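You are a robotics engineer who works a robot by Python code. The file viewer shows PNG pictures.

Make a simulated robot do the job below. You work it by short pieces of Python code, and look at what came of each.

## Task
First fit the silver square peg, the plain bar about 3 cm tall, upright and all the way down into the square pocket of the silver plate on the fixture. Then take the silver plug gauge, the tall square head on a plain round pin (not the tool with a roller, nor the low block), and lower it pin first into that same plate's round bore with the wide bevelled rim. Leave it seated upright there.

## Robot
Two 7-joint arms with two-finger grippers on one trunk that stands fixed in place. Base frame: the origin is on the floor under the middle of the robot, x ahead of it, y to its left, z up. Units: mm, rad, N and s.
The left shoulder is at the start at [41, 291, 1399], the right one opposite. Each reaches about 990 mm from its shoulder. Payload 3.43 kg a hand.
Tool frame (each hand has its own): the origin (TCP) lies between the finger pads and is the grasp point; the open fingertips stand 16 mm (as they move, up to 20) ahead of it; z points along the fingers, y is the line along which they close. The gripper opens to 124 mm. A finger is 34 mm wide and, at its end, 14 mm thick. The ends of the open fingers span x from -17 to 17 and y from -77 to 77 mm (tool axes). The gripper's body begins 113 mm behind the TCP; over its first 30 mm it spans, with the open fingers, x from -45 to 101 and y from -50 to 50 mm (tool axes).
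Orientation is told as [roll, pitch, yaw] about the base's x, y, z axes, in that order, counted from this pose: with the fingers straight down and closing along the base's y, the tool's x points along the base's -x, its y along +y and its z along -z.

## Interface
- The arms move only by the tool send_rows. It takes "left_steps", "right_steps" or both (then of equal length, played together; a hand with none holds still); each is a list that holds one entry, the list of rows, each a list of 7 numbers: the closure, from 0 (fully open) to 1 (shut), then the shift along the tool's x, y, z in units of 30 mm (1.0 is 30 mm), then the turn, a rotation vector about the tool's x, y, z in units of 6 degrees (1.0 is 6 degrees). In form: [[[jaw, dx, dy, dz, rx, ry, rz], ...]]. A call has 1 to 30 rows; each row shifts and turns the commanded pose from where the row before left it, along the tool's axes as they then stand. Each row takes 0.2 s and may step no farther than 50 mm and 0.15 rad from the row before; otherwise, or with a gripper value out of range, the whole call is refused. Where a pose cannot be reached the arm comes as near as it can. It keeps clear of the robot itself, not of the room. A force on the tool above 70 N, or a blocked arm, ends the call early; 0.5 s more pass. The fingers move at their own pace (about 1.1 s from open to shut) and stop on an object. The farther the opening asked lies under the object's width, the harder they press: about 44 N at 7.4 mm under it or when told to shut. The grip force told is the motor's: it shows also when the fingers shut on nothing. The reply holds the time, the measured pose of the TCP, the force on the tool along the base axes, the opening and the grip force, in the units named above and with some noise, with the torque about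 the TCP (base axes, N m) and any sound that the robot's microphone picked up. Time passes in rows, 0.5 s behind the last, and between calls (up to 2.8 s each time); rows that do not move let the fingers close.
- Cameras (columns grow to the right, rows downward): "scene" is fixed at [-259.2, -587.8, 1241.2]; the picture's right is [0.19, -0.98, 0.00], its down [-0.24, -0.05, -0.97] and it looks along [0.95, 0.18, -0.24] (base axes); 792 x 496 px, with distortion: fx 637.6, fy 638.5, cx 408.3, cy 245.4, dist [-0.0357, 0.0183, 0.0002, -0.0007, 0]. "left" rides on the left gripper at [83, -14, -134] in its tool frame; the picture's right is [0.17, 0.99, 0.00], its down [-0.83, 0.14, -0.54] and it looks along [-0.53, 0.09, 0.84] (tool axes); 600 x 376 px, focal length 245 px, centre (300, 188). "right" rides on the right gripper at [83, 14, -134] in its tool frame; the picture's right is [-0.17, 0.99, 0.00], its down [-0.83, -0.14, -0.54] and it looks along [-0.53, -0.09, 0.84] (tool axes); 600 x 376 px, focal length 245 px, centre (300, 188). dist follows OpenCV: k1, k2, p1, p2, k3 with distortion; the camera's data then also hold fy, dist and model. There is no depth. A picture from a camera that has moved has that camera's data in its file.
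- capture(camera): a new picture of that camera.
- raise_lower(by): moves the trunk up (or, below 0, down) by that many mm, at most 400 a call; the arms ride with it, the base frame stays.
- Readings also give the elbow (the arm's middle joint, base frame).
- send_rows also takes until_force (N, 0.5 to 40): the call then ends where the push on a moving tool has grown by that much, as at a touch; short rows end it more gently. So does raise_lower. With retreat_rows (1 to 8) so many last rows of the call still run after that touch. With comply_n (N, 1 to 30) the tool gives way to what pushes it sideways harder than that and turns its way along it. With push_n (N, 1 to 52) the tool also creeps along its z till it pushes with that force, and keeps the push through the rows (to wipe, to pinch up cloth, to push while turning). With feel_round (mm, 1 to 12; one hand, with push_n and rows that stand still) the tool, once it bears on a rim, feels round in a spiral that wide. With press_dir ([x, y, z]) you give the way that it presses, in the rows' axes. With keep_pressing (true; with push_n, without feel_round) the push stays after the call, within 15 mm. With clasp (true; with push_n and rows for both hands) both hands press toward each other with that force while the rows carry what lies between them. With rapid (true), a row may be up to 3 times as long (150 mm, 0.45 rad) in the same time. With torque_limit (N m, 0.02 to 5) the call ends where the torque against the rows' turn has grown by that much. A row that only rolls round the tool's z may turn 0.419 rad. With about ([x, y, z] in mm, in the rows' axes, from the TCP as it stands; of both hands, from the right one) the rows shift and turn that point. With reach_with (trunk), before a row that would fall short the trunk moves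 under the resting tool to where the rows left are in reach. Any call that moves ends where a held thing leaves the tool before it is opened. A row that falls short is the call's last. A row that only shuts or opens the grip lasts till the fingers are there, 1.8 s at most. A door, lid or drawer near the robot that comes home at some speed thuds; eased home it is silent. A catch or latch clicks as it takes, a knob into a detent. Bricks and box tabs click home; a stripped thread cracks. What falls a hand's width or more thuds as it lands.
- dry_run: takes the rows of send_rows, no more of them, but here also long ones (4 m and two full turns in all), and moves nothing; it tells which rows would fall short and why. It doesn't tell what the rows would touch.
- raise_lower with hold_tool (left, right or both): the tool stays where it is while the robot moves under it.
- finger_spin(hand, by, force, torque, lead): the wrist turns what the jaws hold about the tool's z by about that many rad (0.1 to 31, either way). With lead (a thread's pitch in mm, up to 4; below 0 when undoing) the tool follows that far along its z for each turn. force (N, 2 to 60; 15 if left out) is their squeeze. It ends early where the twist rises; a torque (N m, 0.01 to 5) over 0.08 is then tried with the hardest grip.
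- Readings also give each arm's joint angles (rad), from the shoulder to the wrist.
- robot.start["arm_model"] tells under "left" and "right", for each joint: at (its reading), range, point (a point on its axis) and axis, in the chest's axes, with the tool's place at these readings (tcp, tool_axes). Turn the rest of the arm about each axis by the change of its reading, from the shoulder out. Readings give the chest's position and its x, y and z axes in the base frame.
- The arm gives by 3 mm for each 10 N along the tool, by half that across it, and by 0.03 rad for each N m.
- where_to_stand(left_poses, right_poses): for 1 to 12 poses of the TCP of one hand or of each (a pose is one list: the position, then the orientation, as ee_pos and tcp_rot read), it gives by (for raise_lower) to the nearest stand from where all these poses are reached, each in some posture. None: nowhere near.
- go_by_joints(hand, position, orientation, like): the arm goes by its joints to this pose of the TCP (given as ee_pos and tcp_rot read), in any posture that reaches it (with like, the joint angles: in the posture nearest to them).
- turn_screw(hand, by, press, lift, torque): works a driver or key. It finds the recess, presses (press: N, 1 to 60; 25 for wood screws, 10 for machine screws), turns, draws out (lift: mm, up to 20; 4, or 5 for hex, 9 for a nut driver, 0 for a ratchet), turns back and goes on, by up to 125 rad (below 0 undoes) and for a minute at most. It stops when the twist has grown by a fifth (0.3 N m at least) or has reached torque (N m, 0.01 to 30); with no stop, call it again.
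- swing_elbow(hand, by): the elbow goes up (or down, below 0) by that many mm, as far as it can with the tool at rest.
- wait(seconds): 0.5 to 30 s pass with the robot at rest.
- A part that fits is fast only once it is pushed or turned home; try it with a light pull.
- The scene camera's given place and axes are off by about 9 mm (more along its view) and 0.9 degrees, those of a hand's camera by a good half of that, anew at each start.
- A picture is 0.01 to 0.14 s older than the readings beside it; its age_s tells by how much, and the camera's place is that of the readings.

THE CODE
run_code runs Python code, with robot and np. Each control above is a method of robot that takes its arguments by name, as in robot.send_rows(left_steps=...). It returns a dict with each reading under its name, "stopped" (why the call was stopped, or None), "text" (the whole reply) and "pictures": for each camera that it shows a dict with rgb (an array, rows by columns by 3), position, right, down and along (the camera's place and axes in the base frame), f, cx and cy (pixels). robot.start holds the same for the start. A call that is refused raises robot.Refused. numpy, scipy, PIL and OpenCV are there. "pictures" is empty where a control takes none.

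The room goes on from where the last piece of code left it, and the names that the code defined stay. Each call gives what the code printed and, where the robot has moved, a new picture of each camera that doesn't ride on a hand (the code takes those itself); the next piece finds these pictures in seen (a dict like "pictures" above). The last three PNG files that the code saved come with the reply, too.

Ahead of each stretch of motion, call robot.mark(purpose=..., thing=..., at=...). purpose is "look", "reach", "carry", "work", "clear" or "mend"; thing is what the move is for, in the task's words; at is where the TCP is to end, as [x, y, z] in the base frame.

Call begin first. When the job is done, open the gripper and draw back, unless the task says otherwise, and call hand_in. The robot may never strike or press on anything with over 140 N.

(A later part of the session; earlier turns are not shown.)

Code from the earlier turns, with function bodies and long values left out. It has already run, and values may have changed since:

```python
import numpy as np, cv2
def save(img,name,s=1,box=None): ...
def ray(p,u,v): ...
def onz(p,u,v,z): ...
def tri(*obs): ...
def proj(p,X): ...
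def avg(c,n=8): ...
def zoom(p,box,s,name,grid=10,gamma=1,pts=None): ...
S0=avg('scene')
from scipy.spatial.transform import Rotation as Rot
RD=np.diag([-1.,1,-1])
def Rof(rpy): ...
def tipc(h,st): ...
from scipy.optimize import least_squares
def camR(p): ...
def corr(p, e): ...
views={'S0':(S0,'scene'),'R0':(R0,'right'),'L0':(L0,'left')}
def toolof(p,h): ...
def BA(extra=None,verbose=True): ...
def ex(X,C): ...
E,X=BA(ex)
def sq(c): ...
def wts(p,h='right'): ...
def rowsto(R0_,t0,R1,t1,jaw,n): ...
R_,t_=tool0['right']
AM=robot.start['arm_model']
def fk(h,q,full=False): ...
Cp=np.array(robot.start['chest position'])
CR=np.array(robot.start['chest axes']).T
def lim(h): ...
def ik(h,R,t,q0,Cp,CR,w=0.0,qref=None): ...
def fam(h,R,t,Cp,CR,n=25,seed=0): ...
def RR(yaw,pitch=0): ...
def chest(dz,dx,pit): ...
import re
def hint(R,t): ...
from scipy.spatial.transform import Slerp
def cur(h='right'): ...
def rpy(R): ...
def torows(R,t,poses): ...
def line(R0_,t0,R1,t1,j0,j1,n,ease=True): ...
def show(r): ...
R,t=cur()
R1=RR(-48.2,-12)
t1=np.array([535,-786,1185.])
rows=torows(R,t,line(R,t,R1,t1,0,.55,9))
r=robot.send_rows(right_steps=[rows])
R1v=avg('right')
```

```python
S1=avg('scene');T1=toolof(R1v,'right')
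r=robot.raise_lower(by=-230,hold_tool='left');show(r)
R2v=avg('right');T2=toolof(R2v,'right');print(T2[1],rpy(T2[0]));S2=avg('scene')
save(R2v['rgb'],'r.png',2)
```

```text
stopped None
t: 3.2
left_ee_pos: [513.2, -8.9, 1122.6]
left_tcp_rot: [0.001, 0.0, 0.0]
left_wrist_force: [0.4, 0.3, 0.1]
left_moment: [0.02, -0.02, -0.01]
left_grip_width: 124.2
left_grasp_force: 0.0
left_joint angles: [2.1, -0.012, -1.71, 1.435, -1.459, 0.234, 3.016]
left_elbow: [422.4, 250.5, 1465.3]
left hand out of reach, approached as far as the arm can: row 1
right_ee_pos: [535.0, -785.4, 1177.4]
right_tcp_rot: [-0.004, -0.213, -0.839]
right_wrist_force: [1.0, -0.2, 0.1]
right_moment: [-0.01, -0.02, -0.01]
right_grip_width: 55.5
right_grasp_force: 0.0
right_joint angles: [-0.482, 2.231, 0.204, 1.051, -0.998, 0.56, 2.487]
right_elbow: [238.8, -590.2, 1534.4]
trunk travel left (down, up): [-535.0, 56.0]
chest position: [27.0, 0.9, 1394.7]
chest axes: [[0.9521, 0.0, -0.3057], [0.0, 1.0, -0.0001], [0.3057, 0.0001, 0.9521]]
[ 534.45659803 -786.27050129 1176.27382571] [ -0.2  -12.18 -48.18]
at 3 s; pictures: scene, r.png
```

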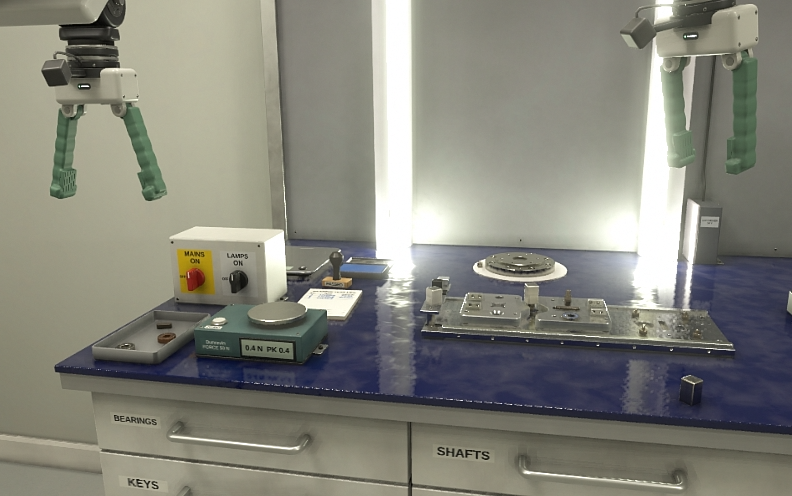

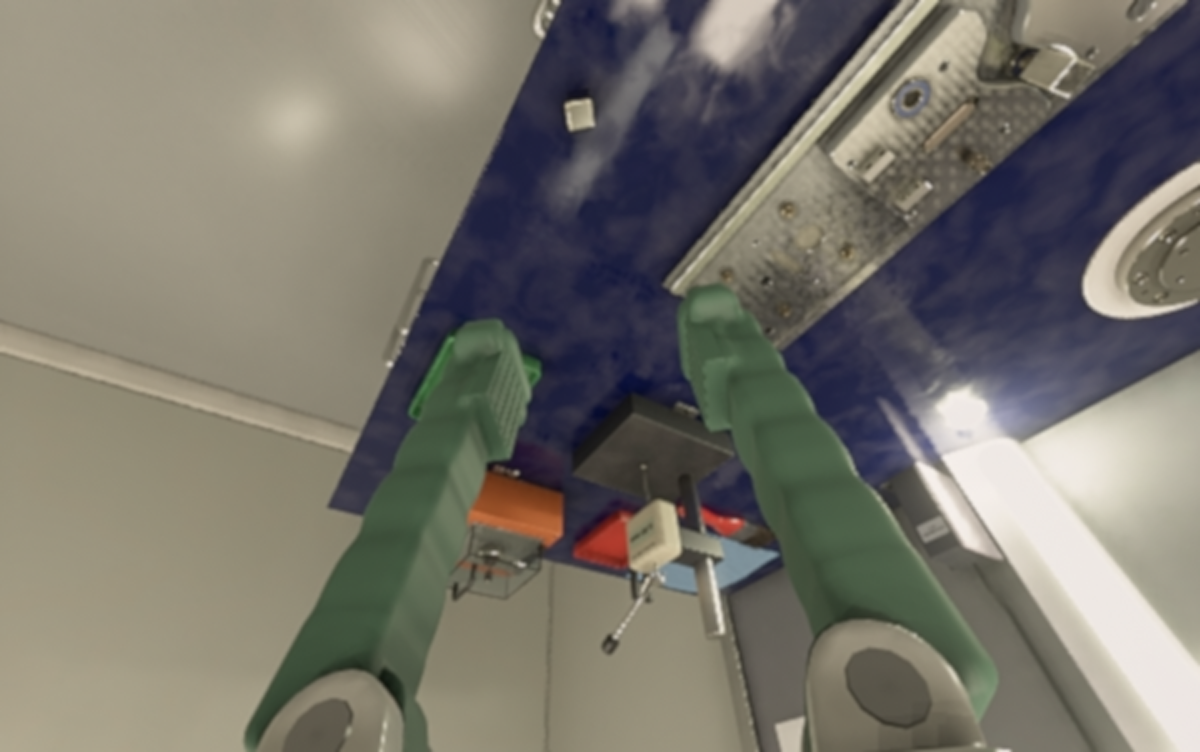

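```python
def chestm(drop):
    th=np.arccos(1-drop/1168.)
    return np.array([27+190*(np.sin(th)-.3057),0,1394.7-(drop-56)]),Rot.from_euler('y',th).as_matrix()
def marg(h,q): L=lim(h);return np.minimum(q-L[:,0],L[:,1]-q)
def ikm(h,R,t,q0,ch):
    L=lim(h);Cp_,CR_=ch;Rt=CR_.T@R;tt=CR_.T@(np.array(t)-Cp_)
    def f(q):
        Rq,tq=fk(h,q)
        return np.r_[tq-tt,200*Rot.from_matrix(Rt.T@Rq).as_rotvec(),.3*(q-q0),1.0*np.exp(-marg(h,q)/.15)]
    s=least_squares(f,np.clip(q0,L[:,0]+1e-3,L[:,1]-1e-3),bounds=(L[:,0],L[:,1]),max_nfev=80)
    return s.x,np.linalg.norm(s.fun[:6])
ql=np.array(r['left_joint angles']);qr=np.array(r['right_joint angles'])
for nm,yaw,pos in(('asis',0,[513,-9,1122]),('yaw-30',-30,[513,-9,1122]),('yaw30',30,[513,-9,1122])):
  for ride in(0,1):
    q=ql.copy();print(nm,'ride' if ride else 'hold')
    for d in(56,100,160,220,280,340):
        q,e=ikm('left',RR(yaw),np.array(pos)-[0,0,ride*(d-56)],q,chestm(d))
        print('  ',d,q.round(2),round(e,1),marg('left',q).min().round(2))
for d in(240,280,340,400):
    q=qr.copy();print('drop',d)
    for nm,R,t in(('pre',RR(-48,-12),[535,-786,1176-d+56]),('peg',RR(-48,-12),[541,-793,898]),('mid',RR(-24,-12),[660,-660,990]),('over',RR(0,-12),[786,-533,960]),('pocket',RR(0,-12),[786,-533,912]),('g',RR(-48,-12),[747,-429,930]),('g up',RR(-48,-12),[747,-429,990]),('bore',RR(0,-12),[747,-533,925])):
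        q,e=ikm('right',R,t,q,chestm(d));print('  ',nm,q.round(2),round(e,1),marg('right',q).min().round(2))
```

```text
asis hold
   56 [ 2.1  -0.01 -1.71  1.43 -1.47  0.24  3.  ] 1.7 0.0
   100 [ 2.31 -0.01 -1.72  1.46 -1.47  0.37  3.  ] 10.1 0.0
   160 [ 2.58 -0.02 -1.74  1.47 -1.47  0.54  3.  ] 14.5 0.0
   220 [ 2.83 -0.03 -1.75  1.47 -1.47  0.69  3.  ] 12.4 0.0
   280 [ 2.97  0.05 -1.68  1.5  -1.47  0.73  3.  ] 22.1 0.0
   340 [ 2.97  0.2  -1.48  1.57 -1.47  0.68  3.  ] 67.3 0.0
asis ride
   56 [ 2.1  -0.01 -1.71  1.43 -1.47  0.24  3.  ] 1.7 0.0
   100 [ 2.21 -0.01 -1.7   1.46 -1.47  0.26  3.  ] 10.3 0.0
   160 [ 2.33 -0.   -1.7   1.49 -1.47  0.29  3.  ] 18.9 0.0
   220 [ 2.42 -0.   -1.7   1.52 -1.47  0.31  3.  ] 25.6 0.0
   280 [ 2.51 -0.   -1.69  1.54 -1.47  0.33  3.  ] 31.0 0.0
   340 [ 2.59  0.   -1.69  1.55 -1.47  0.34  3.  ] 35.5 0.0
yaw-30 hold
   56 [ 2.29 -0.05 -2.    1.51 -1.14  0.44  2.62] 0.0 0.32
   100 [ 2.51 -0.04 -1.98  1.59 -1.13  0.52  2.68] 0.0 0.32
   160 [ 2.72 -0.01 -1.91  1.61 -1.2   0.61  2.68] 0.0 0.24
   220 [ 2.88 -0.   -1.8   1.57 -1.34  0.69  2.62] 0.0 0.08
   280 [ 2.97  0.06 -1.64  1.56 -1.47  0.69  2.58] 16.9 0.0
   340 [ 2.97  0.21 -1.43  1.65 -1.47  0.63  2.65] 61.9 0.0
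yaw-30 ride
   56 [ 2.29 -0.05 -2.    1.51 -1.14  0.44  2.62] 0.0 0.32
   100 [ 2.42 -0.04 -1.99  1.59 -1.12  0.43  2.68] 0.0 0.32
   160 [ 2.53 -0.03 -1.95  1.65 -1.14  0.4   2.73] 0.0 0.27
   220 [ 2.61 -0.01 -1.91  1.7  -1.17  0.37  2.76] 0.0 0.24
   280 [ 2.68 -0.   -1.87  1.73 -1.21  0.35  2.78] 0.0 0.22
   340 [ 2.74  0.01 -1.83  1.76 -1.24  0.33  2.8 ] 0.0 0.2
yaw30 hold
   56 [ 2.18 -0.32 -2.13  0.85 -1.47  0.8   3.  ] 63.3 0.0
   100 [ 2.42 -0.37 -2.23  0.89 -1.47  1.    3.  ] 69.5 0.0
   160 [ 2.71 -0.4  -2.31  0.96 -1.47  1.19  3.  ] 69.9 0.0
   220 [ 2.97 -0.4  -2.33  1.03 -1.47  1.31  3.  ] 63.2 0.0
   280 [ 2.97 -0.1  -1.96  1.16 -1.47  1.06  3.  ] 85.2 0.0
   340 [ 2.97  0.13 -1.66  1.3  -1.47  0.88  3.  ] 121.4 0.0
yaw30 ride
   56 [ 2.18 -0.32 -2.13  0.85 -1.47  0.8   3.  ] 63.3 0.0
   100 [ 2.3  -0.33 -2.15  0.88 -1.47  0.85  3.  ] 72.1 0.0
   160 [ 2.43 -0.35 -2.18  0.91 -1.47  0.9   3.  ] 80.8 0.0
   220 [ 2.54 -0.36 -2.19  0.93 -1.47  0.94  3.  ] 87.4 0.0
   280 [ 2.64 -0.38 -2.21  0.94 -1.47  0.97  3.  ] 92.7 0.0
   340 [ 2.73 -0.39 -2.22  0.96 -1.47  1.    3.  ] 97.1 0.0
drop 240
   pre [ 0.11  2.13  0.08  1.26 -1.05  0.45  2.47] 0.0 0.42
   peg [-0.12  2.06  0.17  1.23 -0.9   0.37  2.52] 0.0 0.48
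   mid [-0.21  2.3   0.45  1.19 -1.04  0.48  2.28] 0.0 0.27
   over [-0.64  2.57  1.    0.69 -1.23  0.44  1.75] 4.7 0.0
   pocket [-0.72  2.57  1.    0.68 -1.16  0.43  1.77] 2.3 0.0
   g [-0.74  2.57  1.35  1.05 -1.47 -0.01  2.87] 3.0 0.0
   g up [-0.59  2.57  1.23  1.1  -1.47  0.11  2.9 ] 8.2 0.0
   bore [-0.63  2.42  1.03  0.98 -1.18  0.31  1.87] 0.0 0.15
drop 280
   pre [ 0.2   2.12  0.06  1.28 -1.05  0.44  2.47] 0.0 0.41
   peg [ 0.07  2.08  0.1   1.26 -0.96  0.4   2.5 ] 0.0 0.49
   mid [-0.07  2.32  0.42  1.19 -1.09  0.53  2.26] 0.0 0.25
   over [-0.52  2.57  1.01  0.69 -1.31  0.44  1.71] 4.5 0.0
   pocket [-0.59  2.57  0.98  0.69 -1.23  0.45  1.75] 0.4 0.0
   g [-0.57  2.57  1.23  1.11 -1.47  0.09  2.91] 3.1 0.0
   g up [-0.42  2.57  1.14  1.14 -1.47  0.2   2.92] 10.5 0.0
   bore [-0.46  2.42  0.94  1.03 -1.2   0.38  1.9 ] 0.0 0.15
drop 340
   pre [ 0.33  2.11  0.02  1.32 -1.05  0.43  2.47] 0.0 0.41
   peg [ 0.3   2.14  0.01  1.27 -1.03  0.47  2.47] 0.0 0.43
   mid [ 0.11  2.37  0.36  1.15 -1.17  0.63  2.2 ] 0.0 0.19
   over [-0.35  2.57  1.03  0.68 -1.42  0.43  1.66] 7.6 0.0
   pocket [-0.42  2.57  0.99  0.7  -1.34  0.46  1.71] 1.1 0.0
   g [-0.33  2.57  1.11  1.17 -1.47  0.22  2.94] 6.8 0.0
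   g up [-0.2   2.57  1.04  1.19 -1.47  0.3   2.93] 17.1 0.0
   bore [-0.24  2.45  0.83  1.05 -1.24  0.48  1.91] 0.0 0.12
drop 400
   pre [ 0.44  2.11 -0.02  1.35 -1.05  0.42  2.48] 0.0 0.41
   peg [ 0.46  2.22 -0.06  1.25 -1.08  0.58  2.43] 0.0 0.35
   mid [ 0.24  2.45  0.3   1.05 -1.25  0.75  2.1 ] 0.0 0.11
   over [-0.17  2.57  0.98  0.71 -1.47  0.47  1.66] 14.7 0.0
   pocket [-0.26  2.57  1.03  0.68 -1.46  0.44  1.65] 5.7 0.0
   g [-0.11  2.57  1.02  1.22 -1.47  0.32  2.95] 14.3 0.0
   g up [ 0.01  2.57  0.98  1.22 -1.47  0.38  2.93] 27.3 0.0
   bore [-0.05  2.5   0.74  1.02 -1.29  0.59  1.88] 0.0 0.07
at 3 s; pictures: none, as the robot has not moved
```

```python
from scipy.optimize import minimize
def best(h,R,t,q0,ch):
    L=lim(h);Cp_,CR_=ch;Rt=CR_.T@R;tt=CR_.T@(np.array(t)-Cp_)
    q,e=ikm(h,R,t,np.array(q0,float),ch)
    if e>0.5: return q,-e
    def eq(x):
        Rq,tq=fk(h,x[:7]);return np.r_[(tq-tt)/200,Rot.from_matrix(Rt.T@Rq).as_rotvec()]
    s=minimize(lambda x:-x[7],np.r_[q,marg(h,q).min()],method='SLSQP',constraints=[{'type':'eq','fun':eq},{'type':'ineq','fun':lambda x:np.r_[x[:7]-L[:,0],L[:,1]-x[:7]]-x[7]}],options=dict(maxiter=15,ftol=1e-3))
    if np.linalg.norm(eq(s.x))<5e-3: q=s.x[:7]
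    return q,marg(h,q).min()
seeds={'A':[-0.6,2.4,.8,.9,-1.1,.45,1.8],'B':[2.34,0.59,-2.3,0.81,-1.07,0.5,1.9],'B2':[2.32,0.17,2.24,0.8,1.08,0.49,-2.65],'C':[1.49,0.26,0.39,1.03,-0.36,-1.87,-0.11]}
import time;t0=time.time()
for d in(200,280):
  for lean in(-12,-18):
    for b,sd in seeds.items():
        out=[]
        for nm,yaw,t in(('peg-48',-48,[541,-793,898]),('peg42',42,[541,-793,898]),('over',0,[786,-533,945]),('pocket',0,[786,-533,910]),('g42',42,[747,-429,930]),('g-48',-48,[747,-429,930]),('g42up',42,[747,-429,980]),('bore',0,[747,-533,925])):
            q,m=best('right',RR(yaw,lean),t,sd,chestm(d));out.append('%s %.2f'%(nm,m))
        print(d,lean,b,out)
print(time.time()-t0)
```

```text
200 -12 A ['peg-48 0.54', 'peg42 0.50', 'over -6.53', 'pocket -6.37', 'g42 0.07', 'g-48 -5.45', 'g42up 0.06', 'bore 0.14']
200 -12 B ['peg-48 0.31', 'peg42 0.27', 'over 0.33', 'pocket 0.37', 'g42 0.40', 'g-48 0.12', 'g42up 0.36', 'bore 0.39']
200 -12 B2 ['peg-48 0.51', 'peg42 0.16', 'over 0.32', 'pocket 0.33', 'g42 -8.05', 'g-48 0.23', 'g42up -11.19', 'bore 0.34']
200 -12 C ['peg-48 0.14', 'peg42 0.05', 'over 0.23', 'pocket 0.30', 'g42 0.02', 'g-48 0.04', 'g42up -17.10', 'bore 0.14']
200 -18 A ['peg-48 0.53', 'peg42 0.55', 'over 0.11', 'pocket 0.11', 'g42 0.17', 'g-48 -0.00', 'g42up 0.17', 'bore 0.27']
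200 -18 B ['peg-48 0.36', 'peg42 0.31', 'over 0.44', 'pocket 0.48', 'g42 0.48', 'g-48 0.06', 'g42up 0.43', 'bore 0.46']
200 -18 B2 ['peg-48 0.53', 'peg42 0.17', 'over 0.38', 'pocket 0.40', 'g42 -18.70', 'g-48 0.16', 'g42up -22.03', 'bore 0.31']
200 -18 C ['peg-48 0.20', 'peg42 0.05', 'over 0.26', 'pocket 0.32', 'g42 0.04', 'g-48 0.08', 'g42up -11.22', 'bore 0.19']
280 -12 A ['peg-48 0.49', 'peg42 0.48', 'over -2.98', 'pocket -0.00', 'g42 0.10', 'g-48 -3.09', 'g42up 0.06', 'bore 0.17']
280 -12 B ['peg-48 0.10', 'peg42 0.11', 'over 0.26', 'pocket 0.30', 'g42 0.29', 'g-48 0.06', 'g42up 0.21', 'bore 0.28']
280 -12 B2 ['peg-48 0.34', 'peg42 -5.20', 'over 0.31', 'pocket 0.33', 'g42 -20.41', 'g-48 0.20', 'g42up -17.50', 'bore 0.29']
280 -12 C ['peg-48 -10.17', 'peg42 -31.38', 'over 0.05', 'pocket 0.10', 'g42 -41.58', 'g-48 -35.12', 'g42up -61.36', 'bore -9.77']
280 -18 A ['peg-48 0.49', 'peg42 0.53', 'over 0.15', 'pocket 0.17', 'g42 0.20', 'g-48 -0.00', 'g42up 0.17', 'bore 0.28']
280 -18 B ['peg-48 0.11', 'peg42 0.14', 'over 0.31', 'pocket 0.37', 'g42 0.32', 'g-48 -0.00', 'g42up 0.24', 'bore 0.30']
280 -18 B2 ['peg-48 0.37', 'peg42 -5.23', 'over 0.32', 'pocket 0.33', 'g42 -31.40', 'g-48 0.14', 'g42up -28.34', 'bore 0.24']
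280 -18 C ['peg-48 0.02', 'peg42 -31.38', 'over 0.08', 'pocket 0.13', 'g42 -34.73', 'g-48 -23.99', 'g42up -54.28', 'bore 0.01']
10.480221271514893
at 3 s; pictures: none, as the robot has not moved
```

```python
for lean in(-18,-20):
  for d in(220,250,280):
    out=[]
    for nm,yaw,t in(('peg-48',-48,[541,-793,898]),('over',0,[786,-533,945]),('pocket',0,[786,-533,910]),('g42',42,[747,-429,930]),('g42up',42,[747,-429,980]),('bore',0,[747,-533,925]),('bore20',20,[747,-533,925])):
        q,m=best('right',RR(yaw,lean),t,seeds['A'],chestm(d));out.append('%s %.2f'%(nm,m))
    print(lean,d,out)
for yaw,pos in((-30,[513,-9,1150]),(-35,[480,30,1150]),(-35,[460,60,1150]),(-45,[480,30,1150])):
    q=ql.copy();o=[]
    for d in(56,100,160,220,260):
        q,e=ikm('left',RR(yaw),np.array(pos)-[0,0,(d-56)],q,chestm(d));o.append((round(e,1),marg('left',q).min().round(2)))
    print(yaw,pos,q.round(2),[(float(a),float(b)) for a,b in o])
Rl,tl=cur('left')
print(robot.dry_run(left_steps=[torows(Rl,tl,line(Rl,tl,RR(-35),[480,30,1150],0,0,6))])['text'])
```

```text
-18 220 ['peg-48 0.52', 'over 0.13', 'pocket 0.13', 'g42 0.19', 'g42up 0.17', 'bore 0.28', 'bore20 0.27']
-18 250 ['peg-48 0.50', 'over 0.15', 'pocket 0.16', 'g42 0.20', 'g42up 0.18', 'bore 0.28', 'bore20 0.28']
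-18 280 ['peg-48 0.49', 'over 0.15', 'pocket 0.17', 'g42 0.20', 'g42up 0.17', 'bore 0.28', 'bore20 0.28']
-20 220 ['peg-48 0.52', 'over 0.18', 'pocket 0.18', 'g42 0.22', 'g42up 0.21', 'bore 0.31', 'bore20 0.31']
-20 250 ['peg-48 0.50', 'over 0.19', 'pocket 0.20', 'g42 0.23', 'g42up 0.21', 'bore 0.32', 'bore20 0.32']
-20 280 ['peg-48 0.48', 'over 0.19', 'pocket 0.21', 'g42 0.24', 'g42up 0.20', 'bore 0.31', 'bore20 0.32']
-30 [513, -9, 1150] [ 2.71  0.   -1.86  1.72 -1.21  0.41  2.77] [(0.0, 0.32), (0.0, 0.32), (0.0, 0.28), (0.0, 0.25), (0.0, 0.23)]
-35 [480, 30, 1150] [ 2.72  0.11 -1.83  1.92 -1.21  0.36  2.78] [(0.0, 0.33), (0.0, 0.32), (0.0, 0.28), (0.0, 0.24), (0.0, 0.23)]
-35 [460, 60, 1150] [ 2.72  0.19 -1.81  2.05 -1.23  0.34  2.82] [(0.0, 0.33), (0.0, 0.28), (0.0, 0.24), (0.0, 0.2), (0.0, 0.18)]
-45 [480, 30, 1150] [ 2.73  0.11 -1.85  1.92 -1.2   0.37  2.6 ] [(0.0, 0.35), (0.0, 0.39), (0.0, 0.34), (0.0, 0.27), (0.0, 0.24)]
every row is in reach
at 3 s; pictures: scene
```

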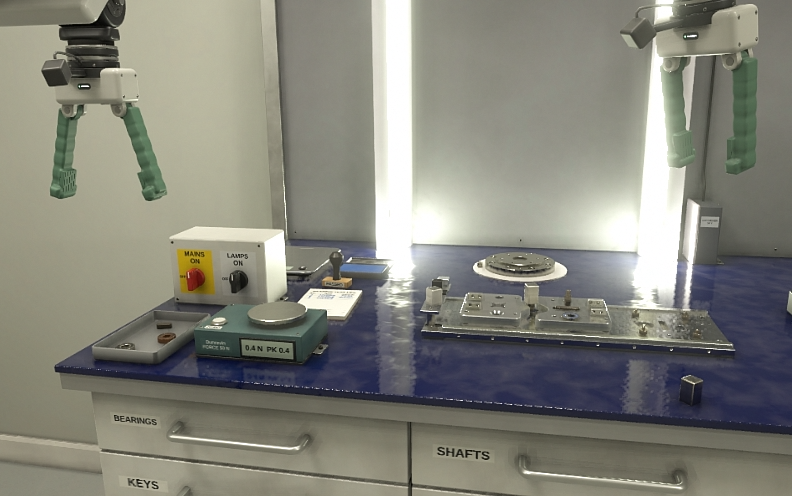

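```python
LEAN=-19
Rl,tl=cur('left');R,t=cur()
rl=torows(Rl,tl,line(Rl,tl,RR(-40),[480,30,1145],0,0,7))
rr=torows(R,t,line(R,t,RR(-48.2,LEAN),[536,-787.5,1130],.55,.55,7))
print(robot.dry_run(left_steps=[rl],right_steps=[rr])['text'])
robot.mark(purpose='reach',thing='silver square peg',at=[538,-790,898])
r=robot.send_rows(left_steps=[rl],right_steps=[rr]);show(r)
ml=marg('left',np.array(r['left_joint angles']));print(ml.round(2))
R3v=avg('right')
if ml.min()>0.15:
    r=robot.raise_lower(by=-184);show(r)
R4v=avg('right');T4=toolof(R4v,'right');print(T4[1],rpy(T4[0]));S4=avg('scene')
save(R4v['rgb'],'r.png',2)
```

```text
every row is in reach
stopped None
t: 6.0
left_ee_pos: [481.8, 28.7, 1144.8]
left_tcp_rot: [-0.002, 0.002, -0.703]
left_wrist_force: [-0.4, 0.7, -0.2]
left_moment: [0.0, -0.01, -0.04]
left_grip_width: 124.2
left_grasp_force: 0.0
left_joint angles: [2.292, 0.077, -1.902, 1.698, -1.223, 0.38, 2.484]
left_elbow: [401.1, 290.7, 1539.3]
right_ee_pos: [537.6, -787.0, 1130.1]
right_tcp_rot: [-0.001, -0.327, -0.841]
right_wrist_force: [1.0, -0.2, 0.1]
right_moment: [0.02, 0.0, -0.01]
right_grip_width: 55.5
right_grasp_force: 0.1
right_joint angles: [-0.476, 2.124, 0.227, 1.234, -0.883, 0.291, 2.585]
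right_elbow: [211.1, -614.8, 1518.0]
left joints allow a turn about the tool's z of: [2.793, -0.524]
right joints allow a turn about the tool's z of: [0.524, -6.283]
trunk travel left (down, up): [-535.0, 56.0]
chest position: [25.3, 0.2, 1399.1]
chest axes: [[0.9548, 0.0, -0.2973], [0.0, 1.0, -0.0001], [0.2973, 0.0001, 0.9548]]
[0.68 0.48 0.66 0.82 0.24 1.63 0.52]
stopped None
t: 8.8
left_ee_pos: [481.8, 28.2, 962.3]
left_tcp_rot: [0.001, 0.002, -0.704]
left_wrist_force: [0.3, 0.4, 0.5]
left_moment: [0.01, -0.04, 0.03]
left_grip_width: 124.2
left_grasp_force: 0.1
left_joint angles: [2.436, 0.122, -1.644, 1.84, -1.461, 0.262, 2.59]
left_elbow: [463.9, 305.9, 1310.0]
right_ee_pos: [537.0, -787.2, 946.9]
right_tcp_rot: [0.001, -0.329, -0.841]
right_wrist_force: [-0.2, 0.2, 0.3]
right_moment: [0.01, 0.0, -0.01]
right_grip_width: 55.5
right_grasp_force: 0.0
right_joint angles: [-0.005, 1.936, 0.3, 1.365, -1.101, 0.108, 2.461]
right_elbow: [197.9, -645.2, 1302.4]
trunk travel left (down, up): [-351.0, 240.0]
chest position: [76.5, 0.5, 1209.8]
chest axes: [[0.8366, -0.0002, -0.5478], [0.0001, 1.0, -0.0002], [0.5478, 0.0001, 0.8366]]
[ 535.88982885 -787.39218974  946.14331214] [  0.14 -18.79 -48.3 ]
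at 9 s; pictures: scene, r.png
```

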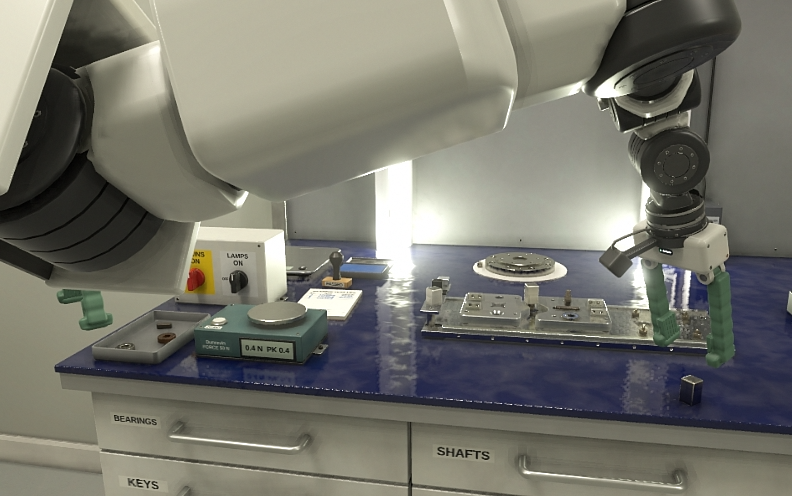

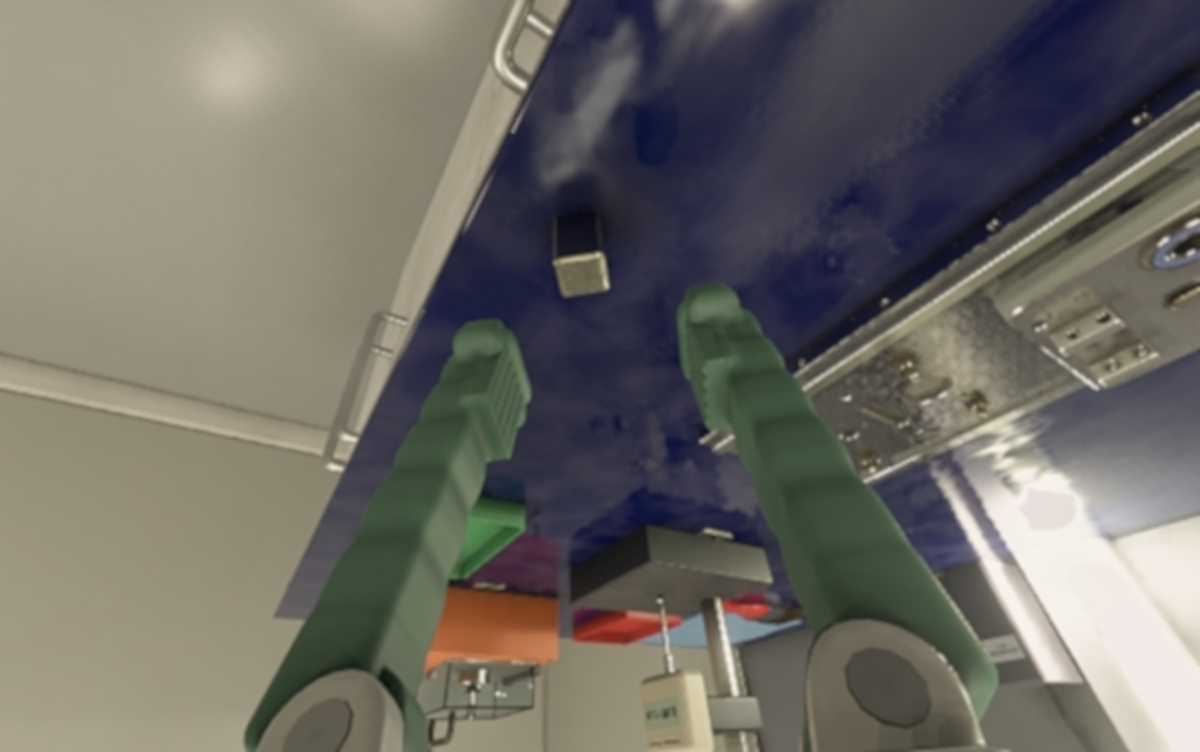

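```python
CH=(np.array(r['chest position']),np.array(r['chest axes']).T)
for lean in(-19,-21,-23):
    out=[]
    for nm,yaw,t in(('peg-48',-48,[541,-793,898]),('over',0,[782,-533,945]),('pocket',0,[782,-533,910]),('g42',42,[747,-429,930]),('g42up',42,[747,-429,980]),('bore',0,[747,-533,925])):
        q,m=best('right',RR(yaw,lean),t,seeds['A'],CH);out.append('%s %.2f'%(nm,m))
    print(lean,out)
R,t=cur()
ps=line(R,t,RR(0,-19),[782,-533,950],.5,.5,14)+line(RR(0,-19),np.array([782,-533,950.]),RR(0,-19),[782,-533,905],.5,.5,3)
print(robot.dry_run(right_steps=[torows(R,t,ps)])['text'])
zoom(R4v,(265,95,315,155),16,'a.png',grid=5,gamma=.7)
zoom(R1v,(275,42,305,72),24,'b.png',grid=5)
zoom(S4,(630,260,750,415),6,'c.png',gamma=.8)
```

```text
-19 ['peg-48 0.51', 'over 0.15', 'pocket 0.16', 'g42 0.19', 'g42up 0.17', 'bore 0.28']
-21 ['peg-48 0.51', 'over 0.20', 'pocket 0.21', 'g42 0.22', 'g42up 0.21', 'bore 0.32']
-23 ['peg-48 0.50', 'over 0.24', 'pocket 0.24', 'g42 0.25', 'g42up 0.24', 'bore 0.35']
every row is in reach
at 9 s; pictures: scene, a.png, b.png, c.png
```

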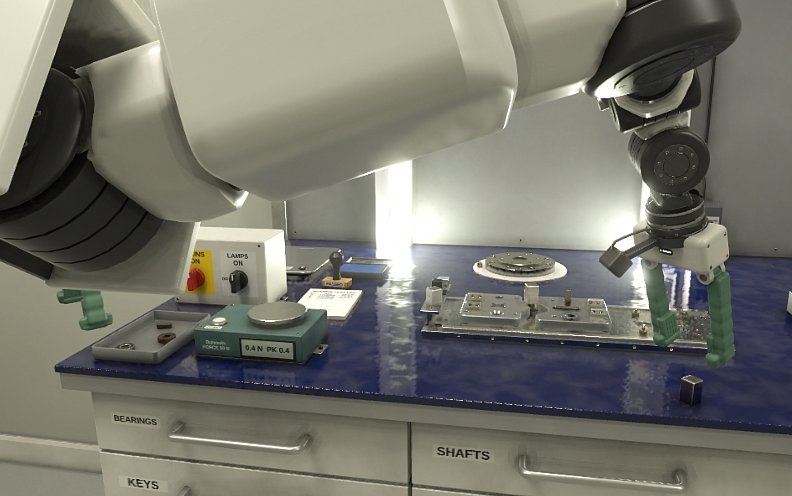

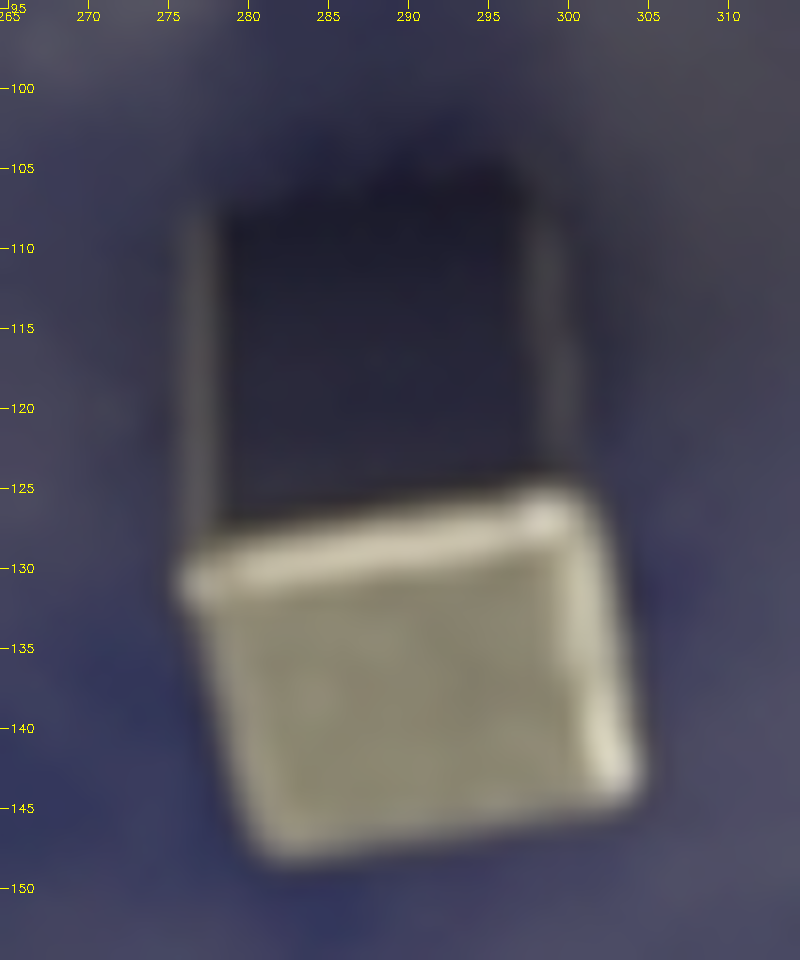

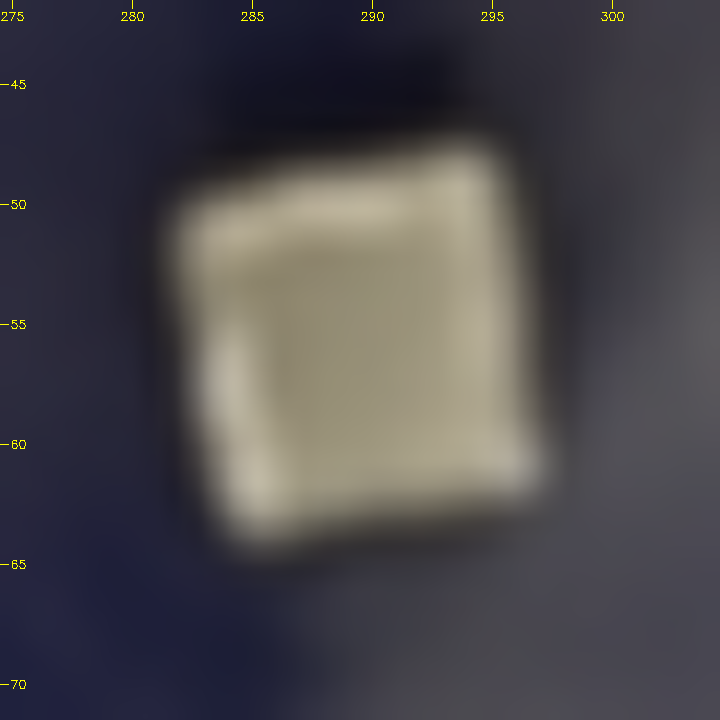

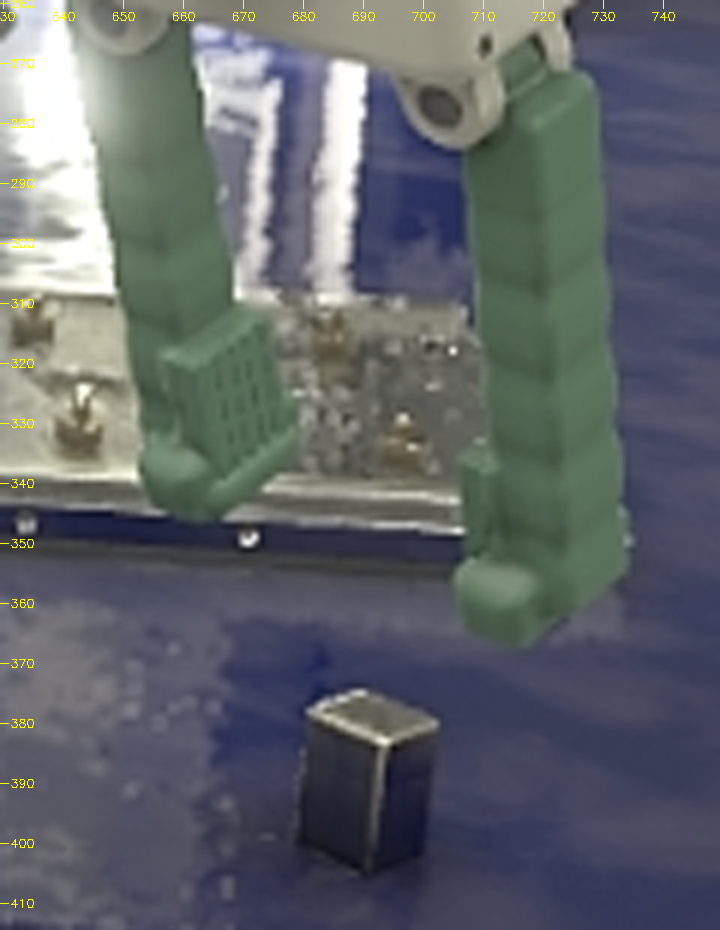

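```python
views['R1']=(R1v,'right');views['R4']=(R4v,'right')
R4c=corr(R4v,E[1]);R1c=corr(R1v,E[1]);Sc=corr(S0,E[0])
scr=[(458,336),(492.2,338.3),(526.7,340.4),(561.5,342.5),(597.3,344.7),(633.8,347),(670.8,349.2),(708.5,351.4)]
scrX=[]
for u,v in scr:
    o,d=ray(Sc,u,v);Xs=o+d*(692-o[0])/d[0];scrX.append(Xs);print(Xs.round(1),proj(R4c,Xs).round(1))
zoom(R4v,(380,40,600,250),6,'a.png',pts=proj(R4c,scrX+[X['blue']]))
zoom(R1v,(320,0,600,190),5,'b.png',pts=proj(R1c,[X['blue'],X['roller'],X['small'],X['pocket']]))
zoom(S4,(600,200,740,300),9,'c.png',pts=proj(Sc,[T4[1]+T4[0]@np.array([10,s*38.2,-104.8]) for s in(1,-1)]))
```

```text
[ 692.  -477.   869.2] [1190.6 -378.3]
[ 692.  -531.2  869.1] [ 863.  -146.6]
[ 692.  -584.8  869.3] [687.6 -22. ]
[ 692.  -637.9  869.6] [577.9  56. ]
[ 692.  -691.6  869.8] [501.4 110.2]
[ 692.  -745.4  869.8] [445.4 149.8]
[ 692. -799.  870.] [403.1 179.9]
[ 692.  -852.6  870.3] [369.7 203.7]
at 9 s; pictures: a.png, b.png, c.png
```

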